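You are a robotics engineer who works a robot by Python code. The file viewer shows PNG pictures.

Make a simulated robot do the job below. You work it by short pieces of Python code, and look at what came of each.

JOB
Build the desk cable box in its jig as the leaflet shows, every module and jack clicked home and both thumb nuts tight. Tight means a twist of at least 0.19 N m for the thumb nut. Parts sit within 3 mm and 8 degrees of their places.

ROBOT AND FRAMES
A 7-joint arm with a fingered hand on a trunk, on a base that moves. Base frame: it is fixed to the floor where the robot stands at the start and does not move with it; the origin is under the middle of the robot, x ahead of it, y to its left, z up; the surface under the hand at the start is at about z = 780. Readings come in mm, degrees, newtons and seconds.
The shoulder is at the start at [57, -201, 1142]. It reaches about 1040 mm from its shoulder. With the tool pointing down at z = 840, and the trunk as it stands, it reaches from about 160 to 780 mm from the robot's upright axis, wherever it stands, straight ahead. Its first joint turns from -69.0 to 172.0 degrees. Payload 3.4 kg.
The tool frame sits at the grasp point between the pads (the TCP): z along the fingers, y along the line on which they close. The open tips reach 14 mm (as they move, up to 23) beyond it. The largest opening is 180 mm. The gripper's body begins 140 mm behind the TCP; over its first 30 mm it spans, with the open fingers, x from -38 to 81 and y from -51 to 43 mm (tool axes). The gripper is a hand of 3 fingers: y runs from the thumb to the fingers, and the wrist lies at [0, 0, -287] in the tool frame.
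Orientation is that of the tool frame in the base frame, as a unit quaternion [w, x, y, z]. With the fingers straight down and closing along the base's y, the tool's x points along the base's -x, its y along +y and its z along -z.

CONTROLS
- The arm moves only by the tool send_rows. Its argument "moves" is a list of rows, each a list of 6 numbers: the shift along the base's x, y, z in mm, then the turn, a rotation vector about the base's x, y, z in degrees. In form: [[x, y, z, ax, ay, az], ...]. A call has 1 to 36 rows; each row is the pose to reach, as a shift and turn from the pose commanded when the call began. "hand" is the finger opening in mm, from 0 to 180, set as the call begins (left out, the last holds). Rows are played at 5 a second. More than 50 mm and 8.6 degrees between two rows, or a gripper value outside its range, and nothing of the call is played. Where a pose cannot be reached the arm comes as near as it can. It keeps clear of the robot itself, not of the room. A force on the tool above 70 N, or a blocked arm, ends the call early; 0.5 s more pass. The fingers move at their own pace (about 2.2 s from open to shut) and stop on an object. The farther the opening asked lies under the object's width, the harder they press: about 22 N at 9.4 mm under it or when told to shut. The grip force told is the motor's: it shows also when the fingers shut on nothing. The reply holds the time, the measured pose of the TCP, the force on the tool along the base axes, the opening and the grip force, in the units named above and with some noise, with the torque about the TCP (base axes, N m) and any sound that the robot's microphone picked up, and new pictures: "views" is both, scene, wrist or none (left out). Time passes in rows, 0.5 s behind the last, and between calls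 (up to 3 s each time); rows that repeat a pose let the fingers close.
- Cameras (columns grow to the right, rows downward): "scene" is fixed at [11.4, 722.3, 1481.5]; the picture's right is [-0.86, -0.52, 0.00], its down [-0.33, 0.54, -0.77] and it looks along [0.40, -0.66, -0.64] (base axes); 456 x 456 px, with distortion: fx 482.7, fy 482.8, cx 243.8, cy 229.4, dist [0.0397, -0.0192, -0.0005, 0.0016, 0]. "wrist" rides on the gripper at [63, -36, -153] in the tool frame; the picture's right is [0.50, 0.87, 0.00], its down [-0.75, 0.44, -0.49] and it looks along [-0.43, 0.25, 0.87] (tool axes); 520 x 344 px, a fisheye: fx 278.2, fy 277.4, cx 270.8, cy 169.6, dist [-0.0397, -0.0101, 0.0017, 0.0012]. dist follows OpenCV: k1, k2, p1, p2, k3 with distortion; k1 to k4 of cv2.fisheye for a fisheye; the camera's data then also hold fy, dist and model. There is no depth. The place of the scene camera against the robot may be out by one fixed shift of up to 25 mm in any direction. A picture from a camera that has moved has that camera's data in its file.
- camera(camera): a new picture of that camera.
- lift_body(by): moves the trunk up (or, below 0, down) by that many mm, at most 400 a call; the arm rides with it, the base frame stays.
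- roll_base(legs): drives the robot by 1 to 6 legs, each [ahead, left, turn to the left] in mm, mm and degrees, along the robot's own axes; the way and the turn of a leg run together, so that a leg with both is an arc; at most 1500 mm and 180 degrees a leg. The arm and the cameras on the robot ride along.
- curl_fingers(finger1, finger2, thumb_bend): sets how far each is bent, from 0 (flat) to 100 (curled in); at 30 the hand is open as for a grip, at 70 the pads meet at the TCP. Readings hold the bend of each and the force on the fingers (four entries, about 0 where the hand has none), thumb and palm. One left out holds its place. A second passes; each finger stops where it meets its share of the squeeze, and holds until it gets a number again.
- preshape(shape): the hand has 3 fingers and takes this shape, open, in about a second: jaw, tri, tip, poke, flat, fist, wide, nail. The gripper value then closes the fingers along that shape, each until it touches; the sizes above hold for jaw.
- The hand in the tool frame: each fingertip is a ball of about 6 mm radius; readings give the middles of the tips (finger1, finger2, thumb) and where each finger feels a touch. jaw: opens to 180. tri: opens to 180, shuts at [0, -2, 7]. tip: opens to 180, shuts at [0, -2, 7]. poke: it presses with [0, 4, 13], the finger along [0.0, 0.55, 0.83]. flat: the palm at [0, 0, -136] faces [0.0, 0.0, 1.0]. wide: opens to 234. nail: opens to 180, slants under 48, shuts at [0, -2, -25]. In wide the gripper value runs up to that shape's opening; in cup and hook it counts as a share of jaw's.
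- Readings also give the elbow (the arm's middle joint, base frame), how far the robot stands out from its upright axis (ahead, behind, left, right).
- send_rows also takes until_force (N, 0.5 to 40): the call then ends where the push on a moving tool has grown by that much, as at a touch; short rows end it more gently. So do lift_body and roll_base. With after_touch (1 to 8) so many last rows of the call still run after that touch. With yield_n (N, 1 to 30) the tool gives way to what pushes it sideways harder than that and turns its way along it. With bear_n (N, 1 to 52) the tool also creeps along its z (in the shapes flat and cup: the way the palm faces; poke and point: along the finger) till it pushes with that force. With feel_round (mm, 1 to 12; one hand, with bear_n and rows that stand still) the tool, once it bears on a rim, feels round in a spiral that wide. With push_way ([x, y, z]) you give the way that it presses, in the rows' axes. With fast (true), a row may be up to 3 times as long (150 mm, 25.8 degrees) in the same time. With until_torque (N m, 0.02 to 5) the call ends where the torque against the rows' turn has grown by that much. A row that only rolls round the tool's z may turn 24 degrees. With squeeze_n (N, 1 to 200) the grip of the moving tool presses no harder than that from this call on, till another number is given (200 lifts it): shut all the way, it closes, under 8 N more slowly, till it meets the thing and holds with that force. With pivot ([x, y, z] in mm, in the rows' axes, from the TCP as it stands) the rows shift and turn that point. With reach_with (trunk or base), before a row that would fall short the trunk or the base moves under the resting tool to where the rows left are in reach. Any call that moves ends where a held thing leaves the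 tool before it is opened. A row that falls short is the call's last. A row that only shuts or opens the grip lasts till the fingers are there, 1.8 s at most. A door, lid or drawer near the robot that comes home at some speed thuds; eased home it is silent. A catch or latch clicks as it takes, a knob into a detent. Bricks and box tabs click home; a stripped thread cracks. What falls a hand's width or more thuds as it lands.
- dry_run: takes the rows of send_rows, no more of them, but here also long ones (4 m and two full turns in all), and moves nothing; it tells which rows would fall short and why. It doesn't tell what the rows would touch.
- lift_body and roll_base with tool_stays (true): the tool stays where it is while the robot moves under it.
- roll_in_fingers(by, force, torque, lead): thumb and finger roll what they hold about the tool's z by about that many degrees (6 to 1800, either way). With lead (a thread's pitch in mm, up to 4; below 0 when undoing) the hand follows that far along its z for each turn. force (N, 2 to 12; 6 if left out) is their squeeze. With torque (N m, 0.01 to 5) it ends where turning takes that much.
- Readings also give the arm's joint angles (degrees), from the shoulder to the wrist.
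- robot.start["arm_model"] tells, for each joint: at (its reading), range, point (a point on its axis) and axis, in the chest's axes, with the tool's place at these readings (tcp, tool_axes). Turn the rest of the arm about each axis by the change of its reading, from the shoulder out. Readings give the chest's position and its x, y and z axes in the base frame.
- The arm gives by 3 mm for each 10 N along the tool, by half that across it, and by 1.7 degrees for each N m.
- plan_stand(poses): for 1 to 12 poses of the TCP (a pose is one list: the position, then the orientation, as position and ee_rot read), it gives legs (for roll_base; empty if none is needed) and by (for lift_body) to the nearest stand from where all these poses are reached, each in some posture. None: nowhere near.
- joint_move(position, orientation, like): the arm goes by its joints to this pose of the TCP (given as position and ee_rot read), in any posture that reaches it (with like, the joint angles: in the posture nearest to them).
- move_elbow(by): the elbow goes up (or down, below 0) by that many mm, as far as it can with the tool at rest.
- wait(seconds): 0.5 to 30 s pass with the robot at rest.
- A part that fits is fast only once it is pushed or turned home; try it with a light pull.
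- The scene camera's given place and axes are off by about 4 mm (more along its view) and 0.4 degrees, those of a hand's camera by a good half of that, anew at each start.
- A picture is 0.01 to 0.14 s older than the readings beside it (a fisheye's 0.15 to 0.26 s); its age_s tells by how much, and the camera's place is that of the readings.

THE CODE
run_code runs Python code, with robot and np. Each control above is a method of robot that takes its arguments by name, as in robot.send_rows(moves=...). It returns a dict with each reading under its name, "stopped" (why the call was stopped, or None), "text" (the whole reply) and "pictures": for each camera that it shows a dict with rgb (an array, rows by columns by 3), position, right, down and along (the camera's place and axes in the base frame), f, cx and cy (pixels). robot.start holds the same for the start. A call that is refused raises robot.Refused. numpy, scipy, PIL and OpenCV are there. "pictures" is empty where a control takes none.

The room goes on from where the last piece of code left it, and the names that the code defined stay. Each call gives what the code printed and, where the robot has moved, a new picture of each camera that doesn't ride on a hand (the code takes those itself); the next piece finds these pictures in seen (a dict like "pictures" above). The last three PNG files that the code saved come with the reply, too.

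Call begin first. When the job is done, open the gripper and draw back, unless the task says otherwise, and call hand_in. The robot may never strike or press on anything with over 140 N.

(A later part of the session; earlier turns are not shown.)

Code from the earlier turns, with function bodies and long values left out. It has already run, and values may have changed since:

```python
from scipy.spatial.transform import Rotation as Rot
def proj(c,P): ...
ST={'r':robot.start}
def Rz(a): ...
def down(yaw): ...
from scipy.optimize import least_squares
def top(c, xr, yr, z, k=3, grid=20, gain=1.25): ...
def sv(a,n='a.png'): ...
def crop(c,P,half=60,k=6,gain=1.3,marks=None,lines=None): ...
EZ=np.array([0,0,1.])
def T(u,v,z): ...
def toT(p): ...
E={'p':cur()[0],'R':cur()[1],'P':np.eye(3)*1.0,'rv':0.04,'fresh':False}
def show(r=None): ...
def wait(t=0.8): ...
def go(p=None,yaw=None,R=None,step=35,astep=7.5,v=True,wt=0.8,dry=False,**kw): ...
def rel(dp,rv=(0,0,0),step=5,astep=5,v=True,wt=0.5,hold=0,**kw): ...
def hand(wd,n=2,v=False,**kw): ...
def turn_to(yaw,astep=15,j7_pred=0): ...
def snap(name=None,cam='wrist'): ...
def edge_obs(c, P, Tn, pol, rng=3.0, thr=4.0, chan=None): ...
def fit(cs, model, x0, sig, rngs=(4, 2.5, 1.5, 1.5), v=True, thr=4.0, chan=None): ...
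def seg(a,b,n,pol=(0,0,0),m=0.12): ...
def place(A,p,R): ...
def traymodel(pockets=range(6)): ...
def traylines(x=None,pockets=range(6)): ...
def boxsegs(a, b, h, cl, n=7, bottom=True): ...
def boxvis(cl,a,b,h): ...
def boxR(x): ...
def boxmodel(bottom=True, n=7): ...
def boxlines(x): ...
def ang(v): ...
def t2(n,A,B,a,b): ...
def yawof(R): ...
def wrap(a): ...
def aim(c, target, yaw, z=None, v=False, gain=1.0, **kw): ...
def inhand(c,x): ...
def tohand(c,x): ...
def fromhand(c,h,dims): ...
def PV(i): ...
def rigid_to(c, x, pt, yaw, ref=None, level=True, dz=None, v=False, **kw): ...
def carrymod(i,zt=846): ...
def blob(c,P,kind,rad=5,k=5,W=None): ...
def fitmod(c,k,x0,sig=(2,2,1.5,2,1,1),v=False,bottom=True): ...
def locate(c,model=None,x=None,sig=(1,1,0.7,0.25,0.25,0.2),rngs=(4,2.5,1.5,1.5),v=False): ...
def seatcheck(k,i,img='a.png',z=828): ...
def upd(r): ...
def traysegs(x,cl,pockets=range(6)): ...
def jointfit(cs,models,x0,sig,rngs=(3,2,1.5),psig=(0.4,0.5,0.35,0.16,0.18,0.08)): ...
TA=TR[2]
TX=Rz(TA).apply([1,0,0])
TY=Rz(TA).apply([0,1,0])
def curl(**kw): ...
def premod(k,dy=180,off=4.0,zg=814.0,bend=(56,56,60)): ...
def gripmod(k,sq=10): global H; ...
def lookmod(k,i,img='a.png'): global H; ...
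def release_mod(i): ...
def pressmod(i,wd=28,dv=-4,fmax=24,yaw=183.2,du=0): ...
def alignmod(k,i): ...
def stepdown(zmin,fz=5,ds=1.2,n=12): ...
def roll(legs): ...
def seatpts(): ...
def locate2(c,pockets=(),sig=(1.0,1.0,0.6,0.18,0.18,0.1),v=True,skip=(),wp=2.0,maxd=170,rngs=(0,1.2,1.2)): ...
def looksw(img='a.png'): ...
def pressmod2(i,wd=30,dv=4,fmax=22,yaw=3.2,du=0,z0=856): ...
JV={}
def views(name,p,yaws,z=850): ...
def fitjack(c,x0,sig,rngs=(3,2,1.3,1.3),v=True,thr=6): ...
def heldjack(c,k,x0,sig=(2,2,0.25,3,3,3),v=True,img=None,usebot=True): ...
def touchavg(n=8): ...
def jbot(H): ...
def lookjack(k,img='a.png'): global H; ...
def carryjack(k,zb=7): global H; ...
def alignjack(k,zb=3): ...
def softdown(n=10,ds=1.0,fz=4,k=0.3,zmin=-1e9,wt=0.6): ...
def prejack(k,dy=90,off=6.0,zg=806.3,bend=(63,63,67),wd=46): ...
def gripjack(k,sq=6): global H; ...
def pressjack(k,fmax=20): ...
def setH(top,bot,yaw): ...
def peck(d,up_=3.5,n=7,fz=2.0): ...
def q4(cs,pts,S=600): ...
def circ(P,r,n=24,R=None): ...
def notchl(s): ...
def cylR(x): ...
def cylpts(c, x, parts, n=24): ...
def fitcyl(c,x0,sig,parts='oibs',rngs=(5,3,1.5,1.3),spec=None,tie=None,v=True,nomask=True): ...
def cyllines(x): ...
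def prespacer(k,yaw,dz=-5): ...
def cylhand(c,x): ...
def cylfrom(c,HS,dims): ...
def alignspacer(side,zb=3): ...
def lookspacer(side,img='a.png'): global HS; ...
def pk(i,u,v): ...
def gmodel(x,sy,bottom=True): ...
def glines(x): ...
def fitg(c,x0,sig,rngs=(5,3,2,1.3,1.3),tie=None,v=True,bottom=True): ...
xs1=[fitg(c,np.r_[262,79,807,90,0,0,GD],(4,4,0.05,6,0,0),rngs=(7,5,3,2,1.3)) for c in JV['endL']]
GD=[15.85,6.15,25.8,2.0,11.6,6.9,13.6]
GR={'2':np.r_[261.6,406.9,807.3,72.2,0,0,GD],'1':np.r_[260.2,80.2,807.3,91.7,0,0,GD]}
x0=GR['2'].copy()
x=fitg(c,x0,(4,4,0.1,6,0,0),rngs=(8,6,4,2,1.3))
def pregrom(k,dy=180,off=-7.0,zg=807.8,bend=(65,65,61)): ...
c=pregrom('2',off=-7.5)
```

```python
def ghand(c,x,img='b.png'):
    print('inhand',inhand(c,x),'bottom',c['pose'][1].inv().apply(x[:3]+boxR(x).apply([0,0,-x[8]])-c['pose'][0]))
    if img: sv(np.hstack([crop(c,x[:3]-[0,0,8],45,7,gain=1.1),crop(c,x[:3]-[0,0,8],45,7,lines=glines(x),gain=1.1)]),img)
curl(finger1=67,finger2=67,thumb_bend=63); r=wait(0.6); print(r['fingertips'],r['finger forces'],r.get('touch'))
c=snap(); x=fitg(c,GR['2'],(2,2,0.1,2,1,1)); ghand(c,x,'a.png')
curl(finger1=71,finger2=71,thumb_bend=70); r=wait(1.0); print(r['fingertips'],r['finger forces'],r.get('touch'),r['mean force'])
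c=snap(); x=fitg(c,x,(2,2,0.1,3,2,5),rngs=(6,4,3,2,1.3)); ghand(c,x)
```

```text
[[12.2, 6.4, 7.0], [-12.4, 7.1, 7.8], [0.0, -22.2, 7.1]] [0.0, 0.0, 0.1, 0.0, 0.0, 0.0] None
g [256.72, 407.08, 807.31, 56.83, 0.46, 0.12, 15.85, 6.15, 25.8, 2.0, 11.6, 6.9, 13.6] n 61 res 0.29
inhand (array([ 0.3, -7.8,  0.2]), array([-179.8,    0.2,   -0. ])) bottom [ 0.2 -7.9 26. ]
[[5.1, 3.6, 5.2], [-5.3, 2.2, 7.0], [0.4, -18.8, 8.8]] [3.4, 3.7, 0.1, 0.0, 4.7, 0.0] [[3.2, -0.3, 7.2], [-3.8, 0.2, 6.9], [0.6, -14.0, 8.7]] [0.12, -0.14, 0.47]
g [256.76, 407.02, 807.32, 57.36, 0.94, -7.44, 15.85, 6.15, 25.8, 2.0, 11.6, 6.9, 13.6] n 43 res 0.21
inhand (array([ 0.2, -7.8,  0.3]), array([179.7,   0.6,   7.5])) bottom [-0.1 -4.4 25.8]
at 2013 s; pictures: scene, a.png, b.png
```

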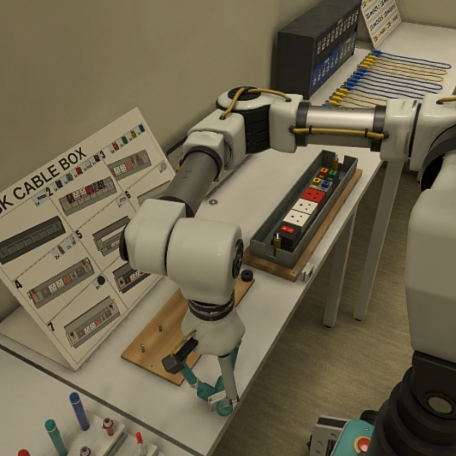

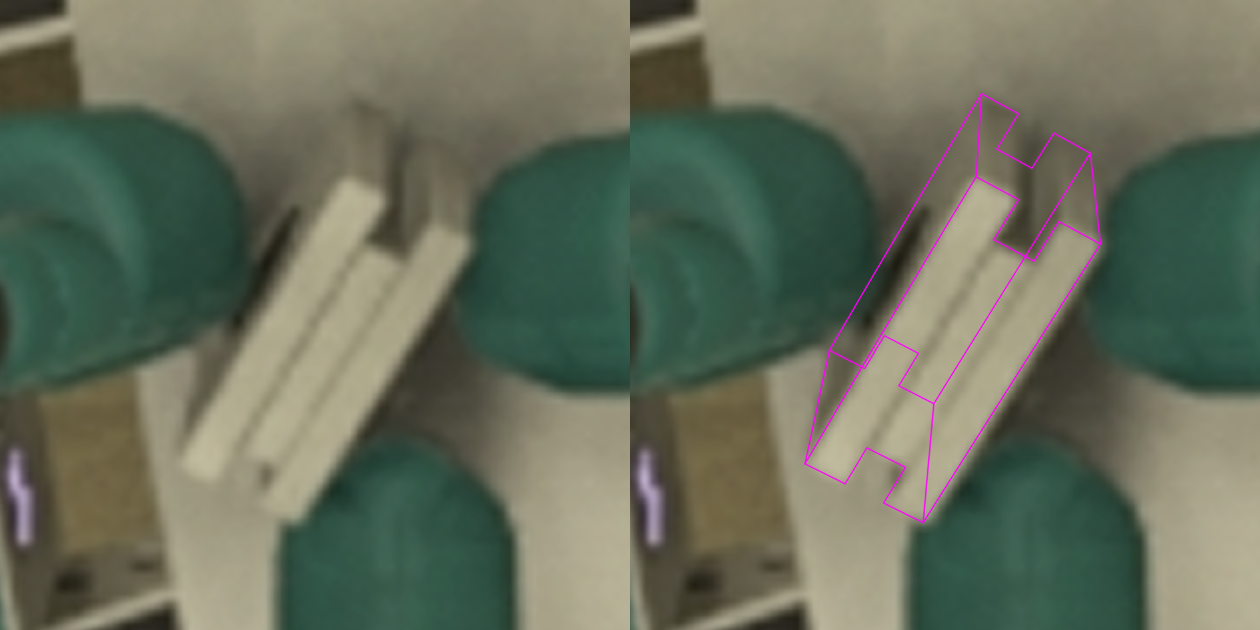

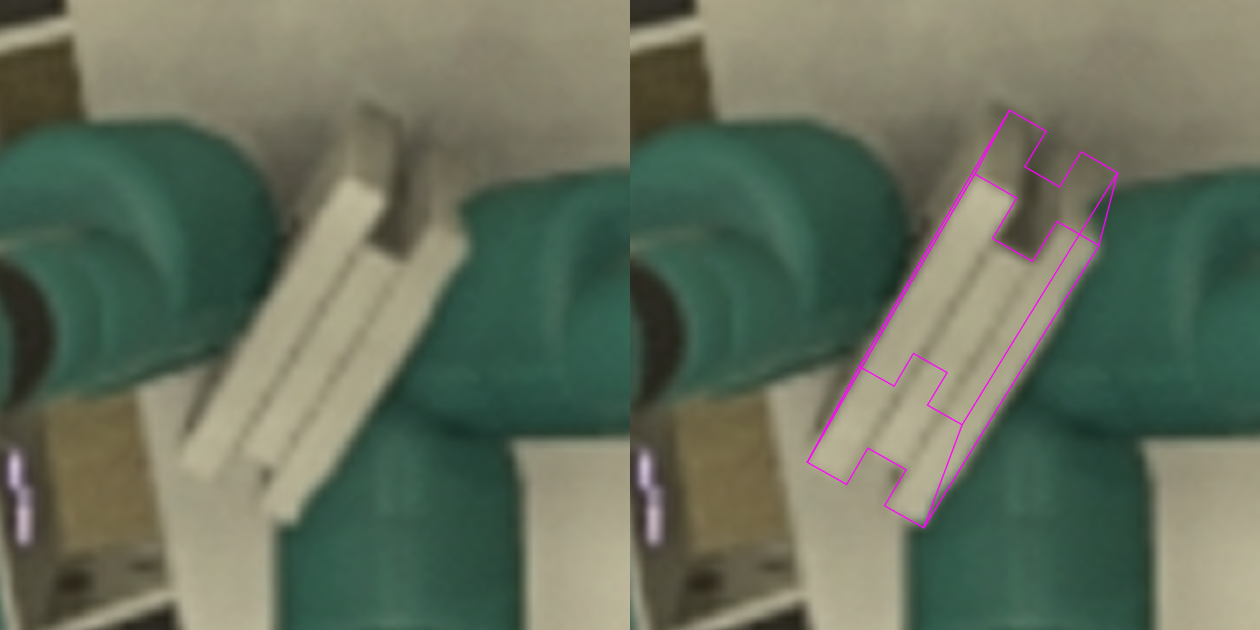

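```python
def gmodel(x,sy,bottom=True,sx=0,disc=True):
    a,b,h,g,n,rd,zd=x[6:13]; A=[seg((-a,sy*b,0),(a,sy*b,0),10,(0,-sy,0),0.06),seg((-a,-sy*b,0),(a,-sy*b,0),6,(0,sy,0),0.06)]
    if bottom: A.append(seg((-a,sy*b,-h),(a,sy*b,-h),10,(0,0,0),0.04))
    for s in (-1,1):
        A+=[seg((s*a,sy*b,0),(s*a,sy*b,-h),5,(0,0,0),0.25),seg((s*n,-g,0),(s*n,g,0),2,(-s,0,0),0.4)]
        for t in (-1,1): A+=[seg((s*n,t*g,0),(s*a,t*g,0),2,(0,t,0),0.35),seg((s*a,t*g,0),(s*a,t*b,0),2,(-s,0,0),0.4)]
    if sx:
        A+=[seg((sx*a,sy*g,-0.2*h),(sx*a,sy*g,-h),5,(0,sy,0),0.1),seg((sx*a,-sy*b,-0.2*h),(sx*a,-sy*b,-h),5,(0,0,0),0.1)]
        for t in (-1,1): A.append(seg((sx*a,t*g,-h),(sx*a,t*b,-h),3,(0,0,0),0.3))
    if disc:
        an=np.linspace(0,2*np.pi,16,endpoint=False); d=np.stack([np.cos(an),0*an,np.sin(an)],1); t=np.stack([-np.sin(an),0*an,np.cos(an)],1)
        A.append(np.hstack([d*rd+[0,sy*b,-zd],t,d]))
    return np.vstack(A)
def fitg(c,x0,sig,rngs=(5,3,2,1.3,1.3),tie=None,v=True,bottom=True,disc=True):
    x=np.array(x0,float); x0=x.copy(); sig=np.r_[sig,np.zeros(13-len(sig))]; fr=sig>0
    cl=boxR(x).inv().apply(c['position']-x[:3]); sy=np.sign(cl[1]); sx=np.sign(cl[0])*(abs(cl[0])>35)
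    def full(z):
        y=x0.copy(); y[fr]=z
        if tie is not None: y[8]=y[2]-tie
        return y
    for rg in rngs:
        ob=edge_obs(c,*place(gmodel(x,sy,bottom,sx,disc),x[:3],boxR(x)),rng=rg,thr=4)
        def f(z):
            y=full(z); e=np.sum((proj(c,place(gmodel(y,sy,bottom,sx,disc),y[:3],boxR(y))[0])-ob[0])*ob[1],1)[ob[2]]; s_=max(0.4,rg/3)
            return np.r_[0.6*(z-x0[fr])/sig[fr],np.sign(e)*s_*np.sqrt(np.log1p((e/s_)**2))]
        o=least_squares(f,x[fr]); x=full(o.x)
    if v: print('g',np.round(x[:6],2).tolist(),'n',ob[2].sum(),'res',np.round(np.abs(o.fun[fr.sum():]).mean(),2))
    return x
x[4:6]=[0.3,-1.5]; x=fitg(c,x,(1,1,0.05,2,1,2),rngs=(2,1.5,1.3),disc=False); ghand(c,x,None); HG=tohand(c,x)
rel([0,0,15],step=3,wt=1.0)
c=snap(); x=fitg(c,fromhand(c,HG,GD),(1,1,0.05,2,2,2),rngs=(2.5,1.5,1.3),disc=False); ghand(c,x,'a.png'); HG=tohand(c,x)
WV=204.1
def gbot(H): return H[0]+H[1].apply([0,0,-GD[2]])
def carrygrom(s,zb=20):
    go([*E['p'][:2],905],v=False,step=15)
    cand=[Rz(TA+a)*HG[1].inv() for a in (0,180)]; Rt=min(cand,key=lambda R:abs(wrap(yawof(R)-(183 if s>0 else 3))))
    p=T(0,s*WV,839+zb)-Rt.apply(gbot(HG))
    go([300,(E['p'][1]+p[1])/2,905],v=False,step=25,wt=0); go([*p[:2],905],v=False,step=25); turn_to(yawof(Rt),astep=10)
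    go([*p[:2],905],R=Rt,v=False,step=25,wt=1.2); go(p,R=Rt,step=5,until_force=2.5,wt=1.2)
def lookgrom(s,img='b.png',rngs=(3,2,1.3)):
    global HG
    c=locate2(snap()); x=fitg(c,fromhand(c,HG,GD),(1,1,0.05,2,2,2),rngs=rngs,disc=False,v=False); HG=tohand(c,x)
    e=toT(x[:3]+boxR(x).apply([0,0,-x[8]]))-[0,s*WV,839]; dy=(x[3]-TA+90)%180-90; up_=boxR(x).apply([0,0,1]); tl=np.degrees([-up_[1],up_[0]])
    print('inhand',inhand(c,x),'| bottom-notch (u,v,z)',np.round(e,2).tolist(),'dyaw',round(dy,2),'tilt xy',np.round(tl,2).tolist())
    if img: sv(np.hstack([crop(c,x[:3]-[0,0,18],45,7,gain=1.2),crop(c,x[:3]-[0,0,18],45,7,lines=glines(x)+notchl(s),gain=1.2)]),img)
    return c,x,e,dy,tl
carrygrom(-1); c,x,e,dy,tl=lookgrom(-1)
```

```text
g [256.72, 407.08, 807.32, 56.79, 0.16, -2.15] n 49 res 0.25
inhand (array([ 0.2, -7.9,  0.3]), array([-179.8,   -0.1,    2.2])) bottom [ 0.3 -6.9 26. ]
t=2015.7 est=[263.1 403.1 822.8] rd=[263.4 403.8 823.8] T=[-57.5 517.8 822.8] ypr=[-122.9   -0.    -0. ] F=[ 0.1 -0.9 -0.8] M=[0.03, 0.02, 0.0] w=7.7 g=5.5 ff=[3.3, 3.7, 0.0, 0.1, 4.5, 0.0] j7=-38.4 mean force: [-0.14, 0.11, 0.23] | touch: [[3.2, 0.2, 7.3], [-4.1, -0.5, 7.3], [0.4, -13.6, 8.9]]
g [256.91, 408.18, 824.09, 56.6, -0.74, -2.84] n 41 res 0.29
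inhand (array([ 0. , -8. ,  0.3]), array([-179.6,   -1. ,    2.8])) bottom [ 0.5 -6.7 26. ]
t=2038.1 est=[ 359.7 -306.4  884.8] rd=[ 359.3 -305.   885.9] T=[  -0.1 -195.9  884.8] ypr=[ 3.6 -1.  -2.8] F=[0.1 0.5 0.3] M=[-0.02, 0.0, 0.01] w=7.5 g=6.3 ff=[3.7, 4.0, 0.0, 0.1, 4.5, 0.1] j7=98.7 mean force: [0.0, -0.28, -0.03] | touch: [[3.9, 1.2, 7.0], [-2.7, 0.6, 6.3], [0.0, -14.1, 9.5]]
locate [-0.48, -1.8, 0.02, -0.01, 0.01, -0.0] edges 26 26 pts 2 0.06
inhand (array([ 0.4, -7.9,  0.2]), array([179.9,  -1.1,   3.6])) | bottom-notch (u,v,z) [-1.05, 0.78, 20.7] dyaw 0.73 tilt xy [1.01, 0.06]
at 2038 s; pictures: scene, a.png, b.png
```

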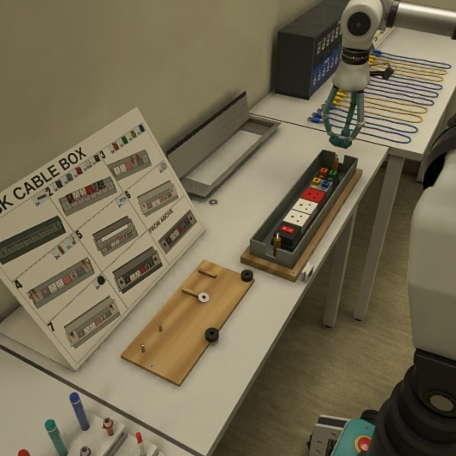

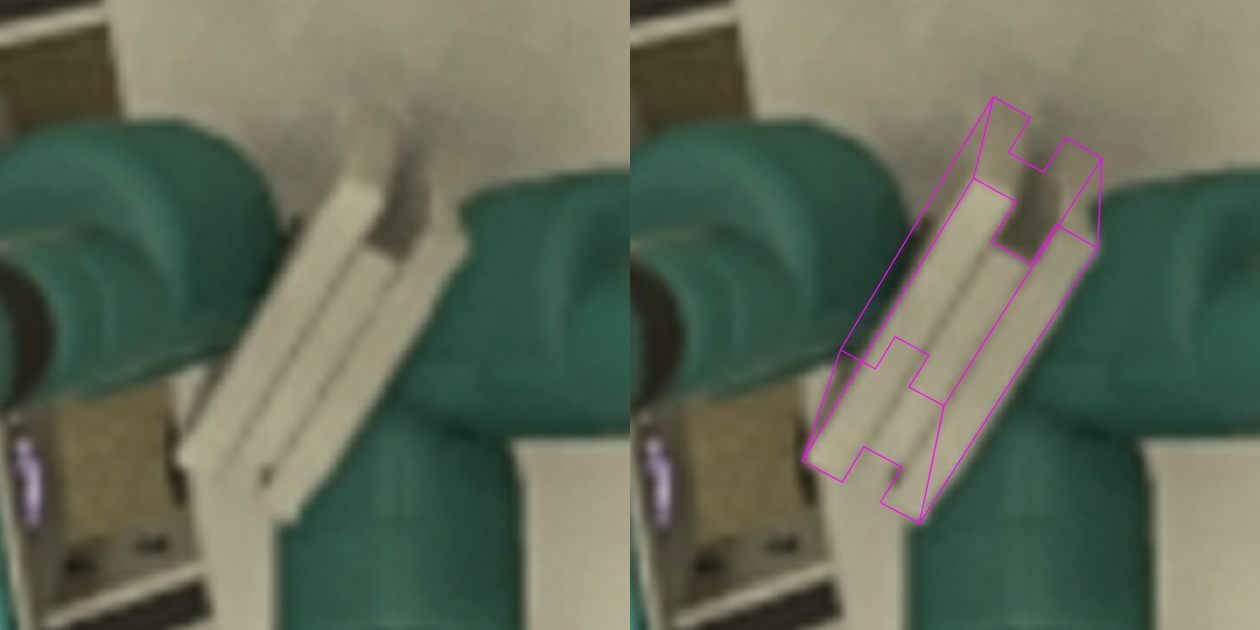

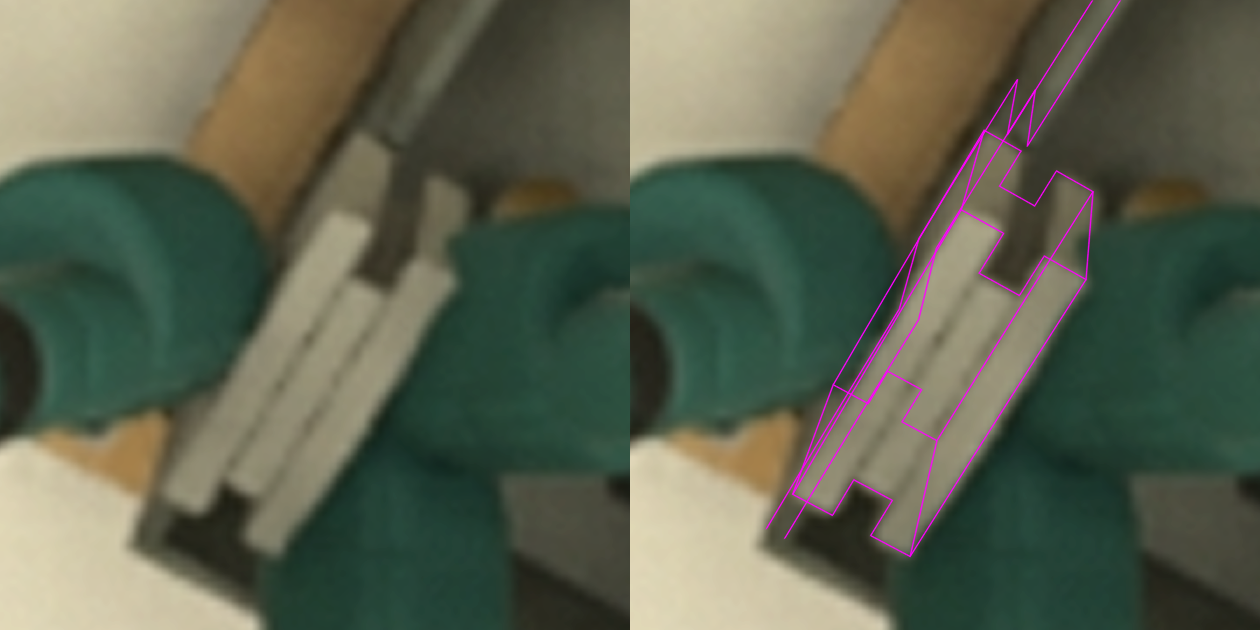

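```python
def aligngrom(s,zb=3):
    for j in range(5):
        c,x,e,dy,tl=lookgrom(s)
        if j and abs(e[0])<0.35 and abs(e[1])<0.45 and abs(dy)<0.8 and abs(e[2]-zb)<2: break
        g=1 if j==0 else 0.7
        rv=np.r_[-tl*(0.7 if np.hypot(*tl)>1.0 else 0),-dy*g*(abs(dy)>0.4)]; arm=E['R'].apply(gbot(HG)); sh=Rot.from_rotvec(rv,degrees=True).apply(arm)-arm
        rel(-g*(e[0]*TX+e[1]*TY)+(zb-e[2])*EZ-sh,rv,step=2,until_force=2,wt=1.0,v=False)
    return c,x,e
c,x,e=aligngrom(-1,3); show()
```

```text
locate [-0.49, -1.8, 0.01, -0.01, 0.01, -0.01] edges 26 26 pts 2 0.06
inhand (array([ 0.4, -7.9,  0.2]), array([179.9,  -1. ,   3.5])) | bottom-notch (u,v,z) [-1.03, 0.76, 20.69] dyaw 0.67 tilt xy [0.99, -0.03]
locate [-1.11, 0.13, 0.12, -0.07, 0.01, 0.06] edges 28 27 pts 1 0.24
inhand (array([ 0.4, -7.9,  0.2]), array([179.9,  -1.2,   4.1])) | bottom-notch (u,v,z) [1.19, 0.08, 2.77] dyaw -0.36 tilt xy [1.06, -0.09]
locate [0.79, -0.8, 0.07, 0.0, -0.02, -0.01] edges 27 27 pts 1 0.02
inhand (array([ 0.4, -7.9,  0.2]), array([180. ,  -1.2,   4.3])) | bottom-notch (u,v,z) [-0.86, -1.09, 4.68] dyaw -0.37 tilt xy [0.75, 0.21]
locate [-1.03, -0.22, -0.04, -0.16, 0.01, 0.06] edges 28 28 pts 1 0.03
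inhand (array([ 0.4, -7.9,  0.2]), array([180. ,  -1.2,   4.1])) | bottom-notch (u,v,z) [-0.07, 0.64, 2.16] dyaw -0.46 tilt xy [0.49, 0.19]
locate [-0.6, -1.63, -0.19, -0.12, 0.01, 0.04] edges 28 28 pts 1 0.01
inhand (array([ 0.4, -7.9,  0.2]), array([180. ,  -1.2,   4.2])) | bottom-notch (u,v,z) [-0.8, -0.26, 2.94] dyaw 0.08 tilt xy [0.65, 0.24]
t=2048.2 est=[ 361.2 -306.3  866.5] rd=[ 360.5 -306.3  865.1] T=[   1.3 -195.9  866.5] ypr=[ 3.2 -0.9 -3.5] F=[-0.1 -0.6 -1.5] M=[0.01, -0.02, -0.02] w=7.5 g=6.1 ff=[3.7, 4.1, 0.0, 0.0, 4.5, 0.0] j7=100.1 mean force: [0.1, 0.1, -0.35] | touch: [[3.0, 0.6, 7.1], [-3.5, -0.3, 6.6], [-0.4, -14.1, 8.7]]
at 2048 s; pictures: scene, b.png
```

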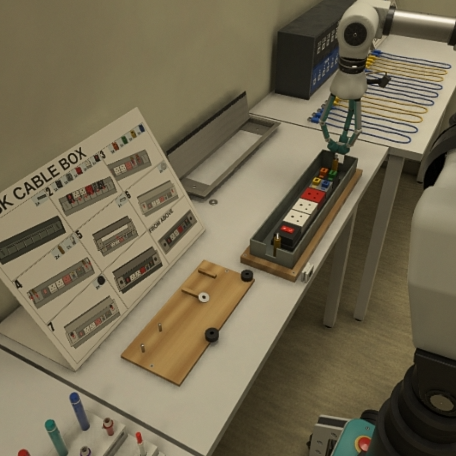

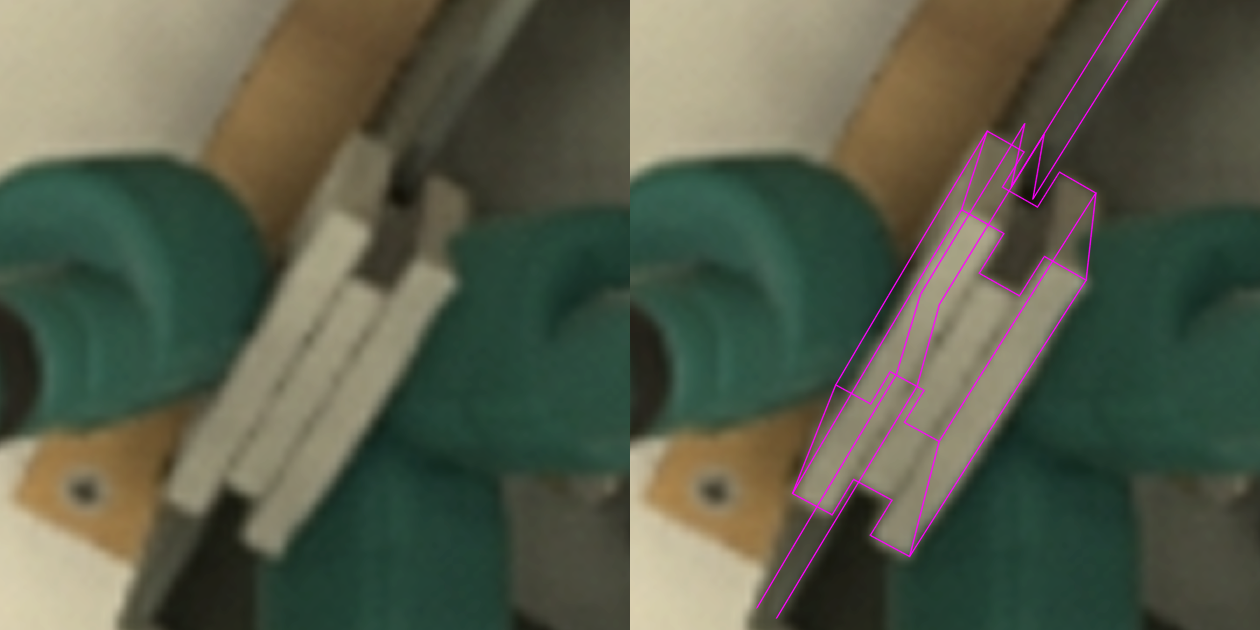

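```python
softdown(9,fz=1.5); c,x,e,dy,tl=lookgrom(-1)
```

```text
865.5 [360.3, -305.1, 865.4] [-0.   0.1  0.2] [3.7, 3.9] 4.5
864.5 [361.3, -307.6, 864.0] [ 0.4 -0.1  0.2] [3.7, 3.9] 4.5
863.5 [359.9, -306.0, 863.4] [ 0.5  0.2 -0.1] [3.8, 4.0] 4.5
862.4 [360.8, -306.0, 861.8] [-0.1  0.  -0.1] [3.7, 4.0] 4.5
861.5 [361.2, -307.3, 862.3] [-1.2  0.9  1.2] [4.2, 4.4] 4.4
860.5 [361.1, -305.6, 860.6] [-0.3  0.3  0.1] [3.9, 4.4] 4.6
859.5 [361.1, -305.2, 859.8] [0.1 0.1 0.1] [3.8, 4.2] 4.7
858.4 [360.5, -306.5, 857.2] [-0.1 -0.  -0. ] [3.8, 4.2] 4.8
857.4 [360.3, -305.1, 855.9] [ 0.  -0.  -0.4] [3.7, 4.2] 4.6
locate [-0.59, -0.28, 0.12, 0.01, 0.01, -0.0] edges 29 28 pts 1 0.1
inhand (array([ 0.4, -7.9,  0.2]), array([180. ,  -1.2,   4. ])) | bottom-notch (u,v,z) [0.38, 0.16, -7.06] dyaw 0.14 tilt xy [0.57, 0.29]
at 2058 s; pictures: scene, b.png
```

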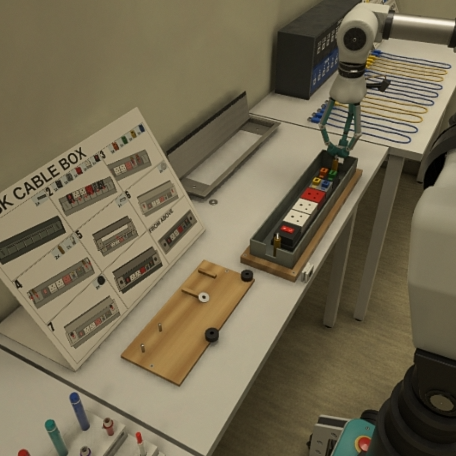

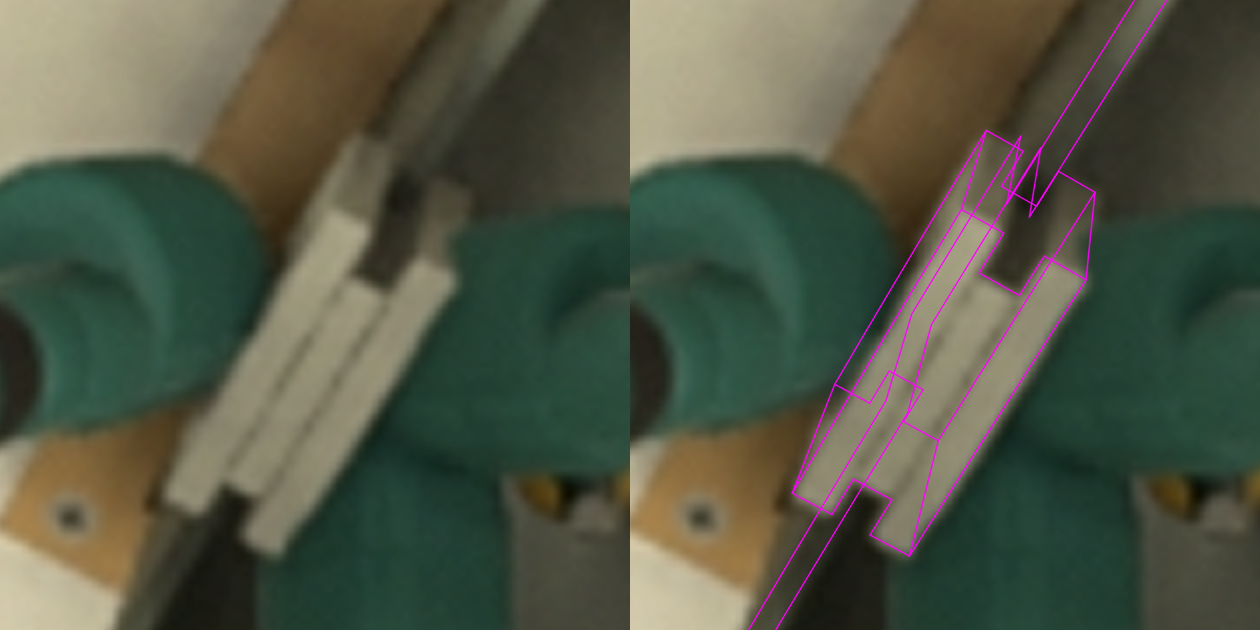

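```python
softdown(16,ds=1.5,fz=3); c,x,e,dy,tl=lookgrom(-1); show()
```

```text
855.8 [361.1, -306.7, 855.2] [-0.5  0.4  0.5] [4.0, 4.3] 4.6
854.3 [360.7, -306.0, 853.6] [-0.4 -0.2  0.2] [3.9, 4.2] 4.7
852.7 [360.8, -305.6, 851.3] [-0.2 -0.1 -0. ] [3.9, 4.3] 4.7
851.2 [360.9, -306.7, 850.0] [-1.   0.3  0.2] [3.9, 4.2] 4.6
849.6 [359.6, -308.1, 847.9] [0.3 1.7 0.1] [4.1, 4.1] 4.2
848.1 [359.8, -306.3, 847.2] [-0.2 -0.  -0.2] [3.5, 3.7] 4.5
846.5 [359.8, -307.3, 845.4] [ 0.1 -0.3 -0.1] [3.5, 3.5] 4.6
845.0 [359.7, -304.7, 845.2] [-0.  -1.5  0.4] [3.1, 3.2] 4.8
843.5 [359.8, -306.0, 842.3] [ 0.1 -1.1  0.1] [3.2, 3.1] 4.9
842.0 [360.3, -306.5, 842.9] [-0.1 -0.3  0.1] [3.6, 3.6] 4.5
840.5 [360.1, -305.8, 841.1] [ 0.1 -0.   0.2] [3.7, 3.7] 4.4
839.1 [359.3, -306.3, 840.0] [ 0.8  0.1 -0.2] [3.7, 3.7] 4.3
837.6 [359.6, -306.1, 838.2] [-0.2 -0.1 -0.2] [3.6, 3.7] 4.3
836.1 [360.6, -307.3, 836.8] [-0.1 -0.2  2.5] [3.9, 3.9] 4.6
834.6 [359.7, -306.3, 836.7] [-1.1 -1.1  3.6] [3.6, 3.5] 5.0
locate [-1.13, -1.76, -0.03, -0.12, -0.0, 0.04] edges 30 28 pts 1 0.05
inhand (array([ 0.3, -6.7,  0.2]), array([-179.7,   -0.4,    1.6])) | bottom-notch (u,v,z) [0.42, -0.57, -26.8] dyaw -0.25 tilt xy [-1.98, -0.7]
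t=2077.2 est=[ 360.5 -306.4  834.6] rd=[ 359.7 -306.3  836.7] T=[   0.7 -195.9  834.6] ypr=[ 3.3 -0.9 -3.5] F=[-1.9 -0.7  4.2] M=[-0.04, -0.01, -0.02] w=7.9 g=6.1 ff=[3.6, 3.5, 0.0, 0.0, 5.0, 0.0] j7=100.4 mean force: [-1.14, -1.11, 3.6] | touch: [[3.5, 1.1, 7.2], [-2.8, 1.5, 7.7], [-0.2, -13.0, 8.8]]
at 2077 s; pictures: scene, b.png
```

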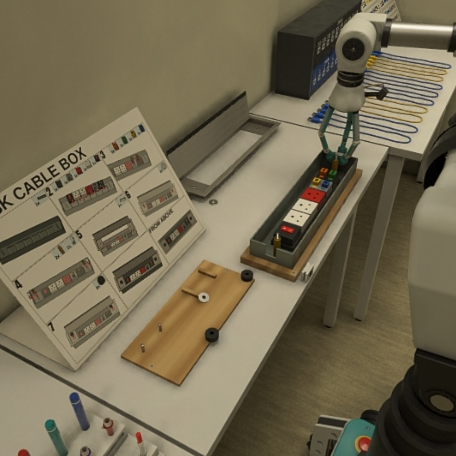

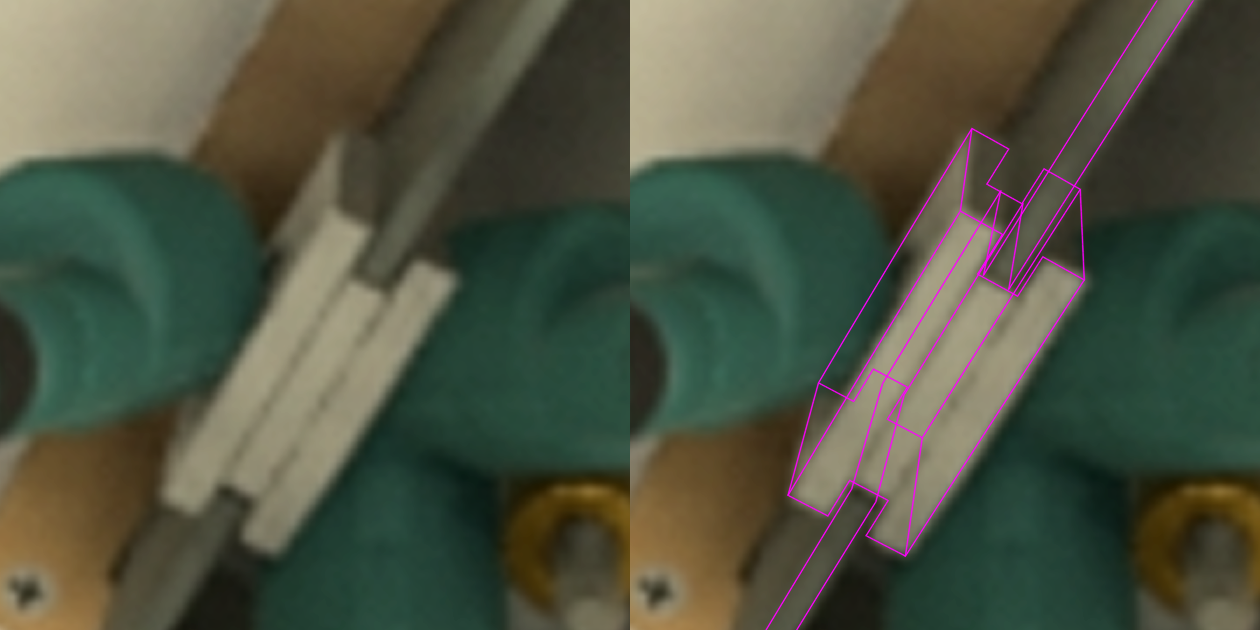

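```python
rel([0,0,1.2],v=False,wt=0.4)
curl(finger1=68,finger2=68,thumb_bend=61); r=wait(0.6); print(r['fingertips'],r['finger forces'],r['mean force'])
rel([0,0,880-E['p'][2]],step=4,until_force=3,v=False); hand(70); go([*T(0,-195,0)[:2],880],3,v=False,wt=1)
c=locate2(snap()); x=fitg(c,np.r_[T(0,-WV,838.5),TA,0,0,GD],(1,1,2,2,0.5,0.5),rngs=(2,1.5,1.3),disc=False,bottom=False); print(toT(x[:3]))
sv(crop(c,T(0,-195,830),50,8,gain=1.3,lines=glines(x)[:1]),'a.png')
go([*E['p'][:2],900],v=False); go([300,-100,900],v=False,wt=0); turn_to(93); go([260,80,900],93,v=False,wt=0.5)
JV['g1']=[]
for yw in (93,183,273):
    turn_to(yw); go([255,85,872],yw,v=False,wt=1.2,until_force=3); JV['g1'].append(snap())
c=JV['g1'][0]; sv(np.hstack([top(c,(235,315),(30,130),781.5,k=5,grid=10) for c in JV['g1']]),'b.png')
xs1=[fitg(c,GR['1'],(4,4,0.05,6,0,0),rngs=(5,3,2,1.3)) for c in JV['g1']]
sv(np.hstack([crop(c,[262,79,797],40,6,gain=1.0,lines=glines(x)+[[[276.6,106,801],[301,-335,801]]]) for c,x in zip(JV['g1'],xs1)]),'c.png'); show()
```

```text
Traceback (most recent call last):
  File "code139", line 1, in <module>
    rel([0,0,1.2],v=False,wt=0.4)
    ~~~^^^^^^^^^^^^^^^^^^^^^^^^^^
  File "code36", line 71, in rel
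    if wt: wait(wt)
           ~~~~^^^^
  File "code36", line 50, in wait
    r=upd(robot.wait(seconds=t)); eobs(); return r
          ~~~~~~~~~~^^^^^^^^^^^
Refused: 0.4 is not a number from 0.5 to 30
at 2078 s; pictures: scene
```

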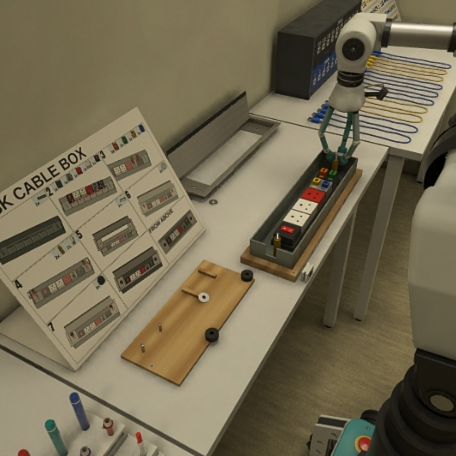

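```python
wait(0.5)
curl(finger1=68,finger2=68,thumb_bend=61); r=wait(0.6); print(r['fingertips'],r['finger forces'],r['mean force'])
rel([0,0,880-E['p'][2]],step=4,until_force=3,v=False); hand(70); go([*T(0,-195,0)[:2],880],3,v=False,wt=1)
c=locate2(snap()); x=fitg(c,np.r_[T(0,-WV,838.5),TA,0,0,GD],(1,1,2,2,0.5,0.5),rngs=(2,1.5,1.3),disc=False,bottom=False); print(toT(x[:3]))
sv(crop(c,T(0,-195,830),50,8,gain=1.3,lines=glines(x)[:1]),'a.png')
go([*E['p'][:2],900],v=False); turn_to(93); go([260,80,900],93,v=False,wt=0.5)
JV['g1']=[]
for yw in (93,183,273):
    turn_to(yw); go([255,85,872],yw,v=False,wt=1.2,until_force=3); JV['g1'].append(snap())
c=JV['g1'][0]; sv(np.hstack([top(c,(235,315),(30,130),781.5,k=5,grid=10) for c in JV['g1']]),'b.png')
xs1=[fitg(c,GR['1'],(4,4,0.05,6,0,0),rngs=(5,3,2,1.3)) for c in JV['g1']]
sv(np.hstack([crop(c,[262,79,797],40,6,gain=1.0,lines=glines(x)+[[[276.6,106,801],[301,-335,801]]]) for c,x in zip(JV['g1'],xs1)]),'c.png'); show()
```

```text
[[8.9, 6.2, 7.5], [-8.5, 4.3, 7.2], [0.7, -26.1, 7.9]] [0.1, 0.0, 0.0, 0.1, 0.1, 0.0] [0.32, -0.07, -0.24]
locate [-0.83, -1.31, -0.23, -0.11, 0.01, -0.0] edges 28 27 pts 4 0.12
g [359.78, -314.47, 839.81, 3.32, 0.13, -0.11] n 53 res 0.27
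[  -0.5 -203.9  839.8]
g [261.46, 81.04, 807.3, 91.43, 0.0, 0.0] n 83 res 0.3
g [261.11, 79.67, 807.3, 91.45, 0.0, 0.0] n 84 res 0.27
g [261.03, 80.17, 807.3, 92.2, 0.0, 0.0] n 82 res 0.28
t=2107.0 est=[255.  85. 872.] rd=[254.2  84.8 872.3] T=[-83.1 200.7 872. ] ypr=[-87.   0.   0.] F=[ 0.  -0.2  0. ] M=[0.03, -0.06, -0.03] w=68.9 g=0.0 ff=[0.0, 0.0, 0.0, 0.0, 0.1, 0.0] j7=-84.9 mean force: [-0.08, 0.14, 0.09]
at 2107 s; pictures: scene, a.png, b.png, c.png
```

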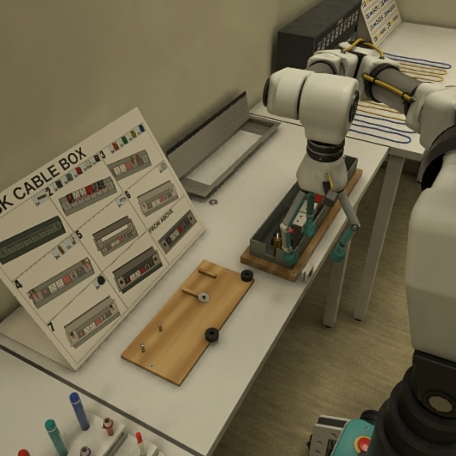

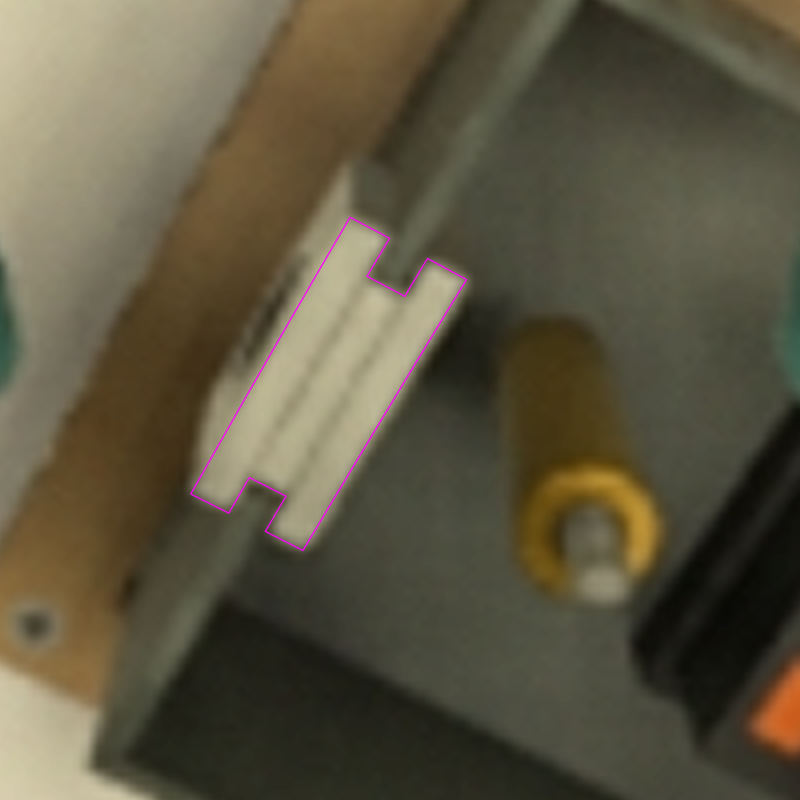

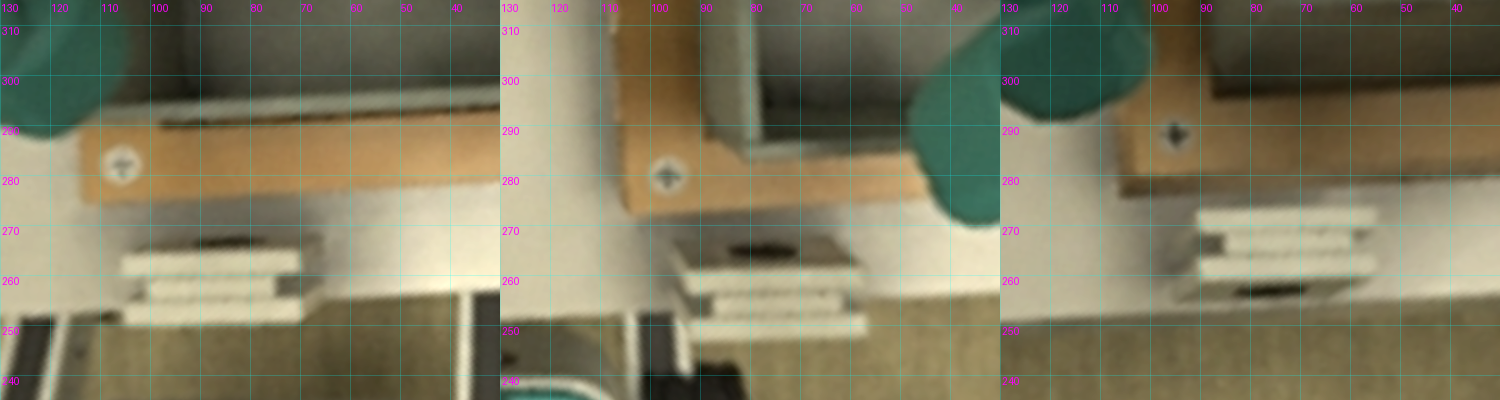

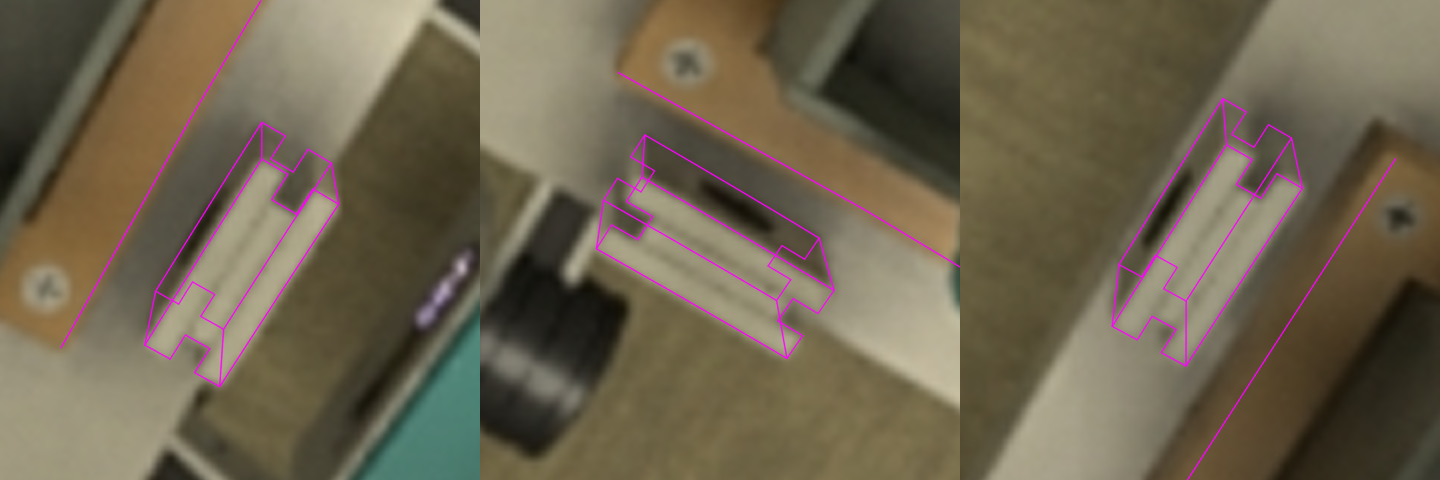

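```python
GR['1']=np.r_[261.2,80.3,807.3,91.7,0,0,GD]
OFFD=np.array([np.cos(np.radians(-30)),np.sin(np.radians(-30)),0])*13.0   # tool frame: toward the middle of thumb and finger1
yaw=GR['1'][3]+60; tgt=GR['1'][:3]-down(yaw).apply(OFFD); print(tgt)
go([*E['p'][:2],885],v=False); turn_to(yaw); go([*tgt[:2],885],yaw,v=False)
hand(50,n=1,squeeze_n=6); wait(0.5); curl(finger1=59.5,finger2=67,thumb_bend=59.5); wait(1.0); print(np.mean([wait(0.5)['fingertips'] for i in range(4)],0),ST['r']['finger forces'])
go([*tgt[:2],831],yaw,v=False,until_force=2,step=5,wt=1.2)
def lookg1(img='a.png'):
    c=snap(); x0=GR['1'].copy(); x0[2]=807.3; x=fitg(c,x0,(3,3,0.08,2,0,0),rngs=(6,4,2,1.3)); GR['1']=x
    yaw=x[3]+60; tgt=x[:3]-down(yaw).apply(OFFD); print('pose',c['pose'][0],'target',tgt,'inhand',inhand(c,x))
    p,R=c['pose']; tips=[p+R.apply(t) for t in ST['r']['fingertips']]
    sv(crop(c,x[:3]-[0,0,8],70,7,lines=glines(x)+[circ(t,7) for t in tips],gain=1.1),img); return c,tgt,yaw
c,tgt,yaw=lookg1(); show()
```

```text
[248.2  79.9 807.3]
[[ 27.8  16.5   6.8]
 [-11.6   7.4   6.9]
 [  0.2 -31.3   6.5]] [0.1, 0.0, 0.0, 0.0, 0.0, 0.0]
g [262.24, 79.83, 807.3, 91.6, 0.0, 0.0] n 63 res 0.24
pose [249.6  80.  832.3] target [249.2  79.5 807.3] inhand (array([11.2, -5.8, 25. ]), array([60.1, -0. , -0. ]))
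t=2123.2 est=[248.2  80.  831.1] rd=[247.9  80.4 831.7] T=[-90.2 196.  831.1] ypr=[151.7  -0.    0. ] F=[0.5 0.6 0.5] M=[-0.01, -0.02, -0.01] w=39.5 g=0.1 ff=[0.0, 0.0, 0.1, 0.0, 0.0, 0.0] j7=35.7 mean force: [0.0, -0.06, 0.06]
at 2123 s; pictures: scene, a.png
```

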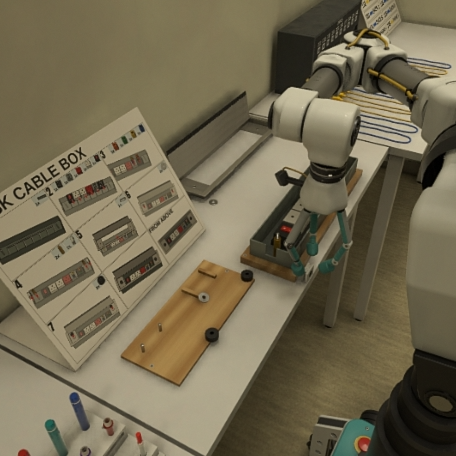

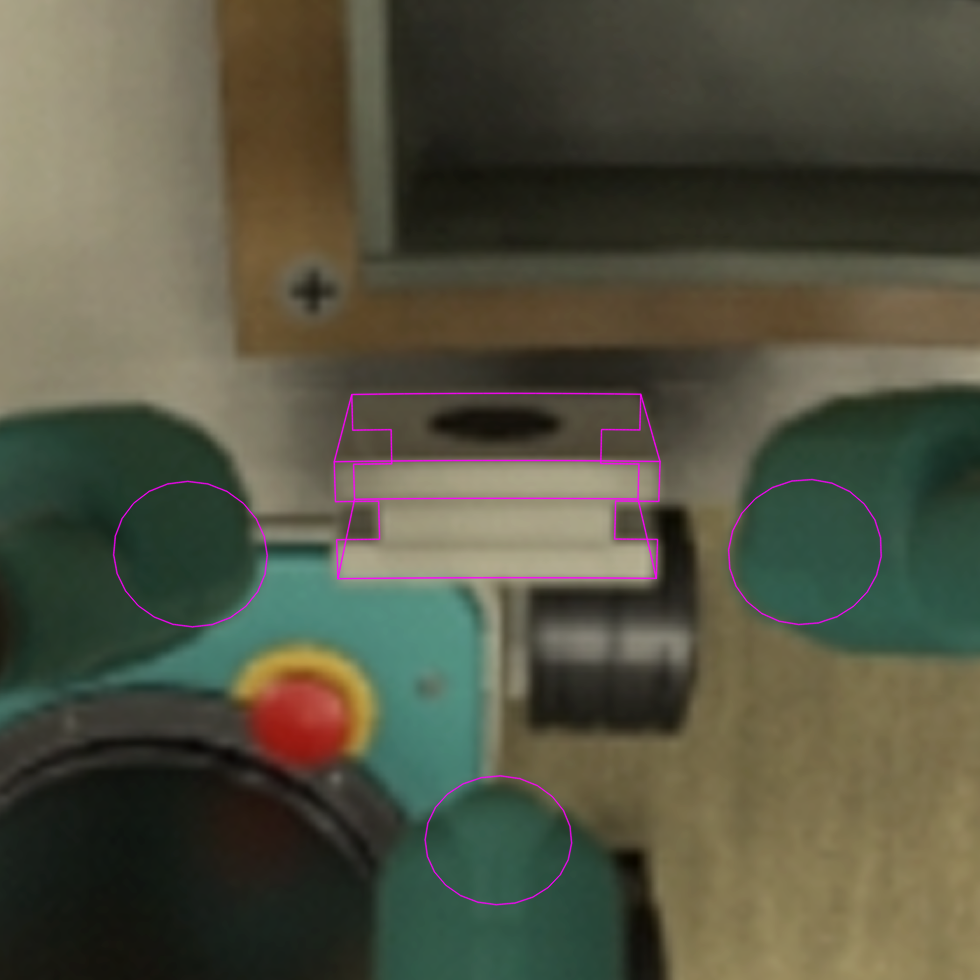

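```python
aim(c,tgt,yaw,wt=0.5,gain=0.7); r=rel([0,0,806.5-E['p'][2]],step=1.5,until_force=1.5,wt=1.0)
for j in range(3):
    c,tgt,yaw=lookg1()
    if np.linalg.norm((tgt-c['pose'][0])[:2])<0.8: break
    aim(c,tgt,yaw,wt=0.8,gain=0.7)
curl(finger1=61,thumb_bend=61); r=wait(0.6); print(r['fingertips'],r['finger forces'])
c,tgt,yaw=lookg1()
```

```text
t=2129.1 est=[247.9  79.5 806.6] rd=[247.8  79.1 807.8] T=[-90.5 195.6 806.6] ypr=[151.6  -0.    0. ] F=[0.3 0.6 0.2] M=[-0.03, 0.0, -0.02] w=39.5 g=0.1 ff=[0.0, 0.0, 0.1, 0.0, 0.0, 0.0] j7=35.5 mean force: [-0.05, 0.14, 0.02]
g [261.48, 80.61, 807.31, 91.53, 0.0, 0.0] n 66 res 0.28
pose [249.3  80.2 809.4] target [248.5  80.3 807.3] inhand (array([10.6, -6.2,  2.1]), array([60.1,  0. ,  0. ]))
[[23.0, 13.0, 6.8], [-11.6, 7.4, 6.9], [0.4, -26.1, 7.1]] [0.0, 0.0, 0.1, 0.1, 0.0, 0.0]
g [261.47, 80.63, 807.31, 91.53, 0.0, 0.0] n 67 res 0.28
pose [249.3  80.2 809.4] target [248.5  80.3 807.3] inhand (array([10.5, -6.2,  2.1]), array([60.1,  0. , -0. ]))
at 2131 s; pictures: scene, a.png
```

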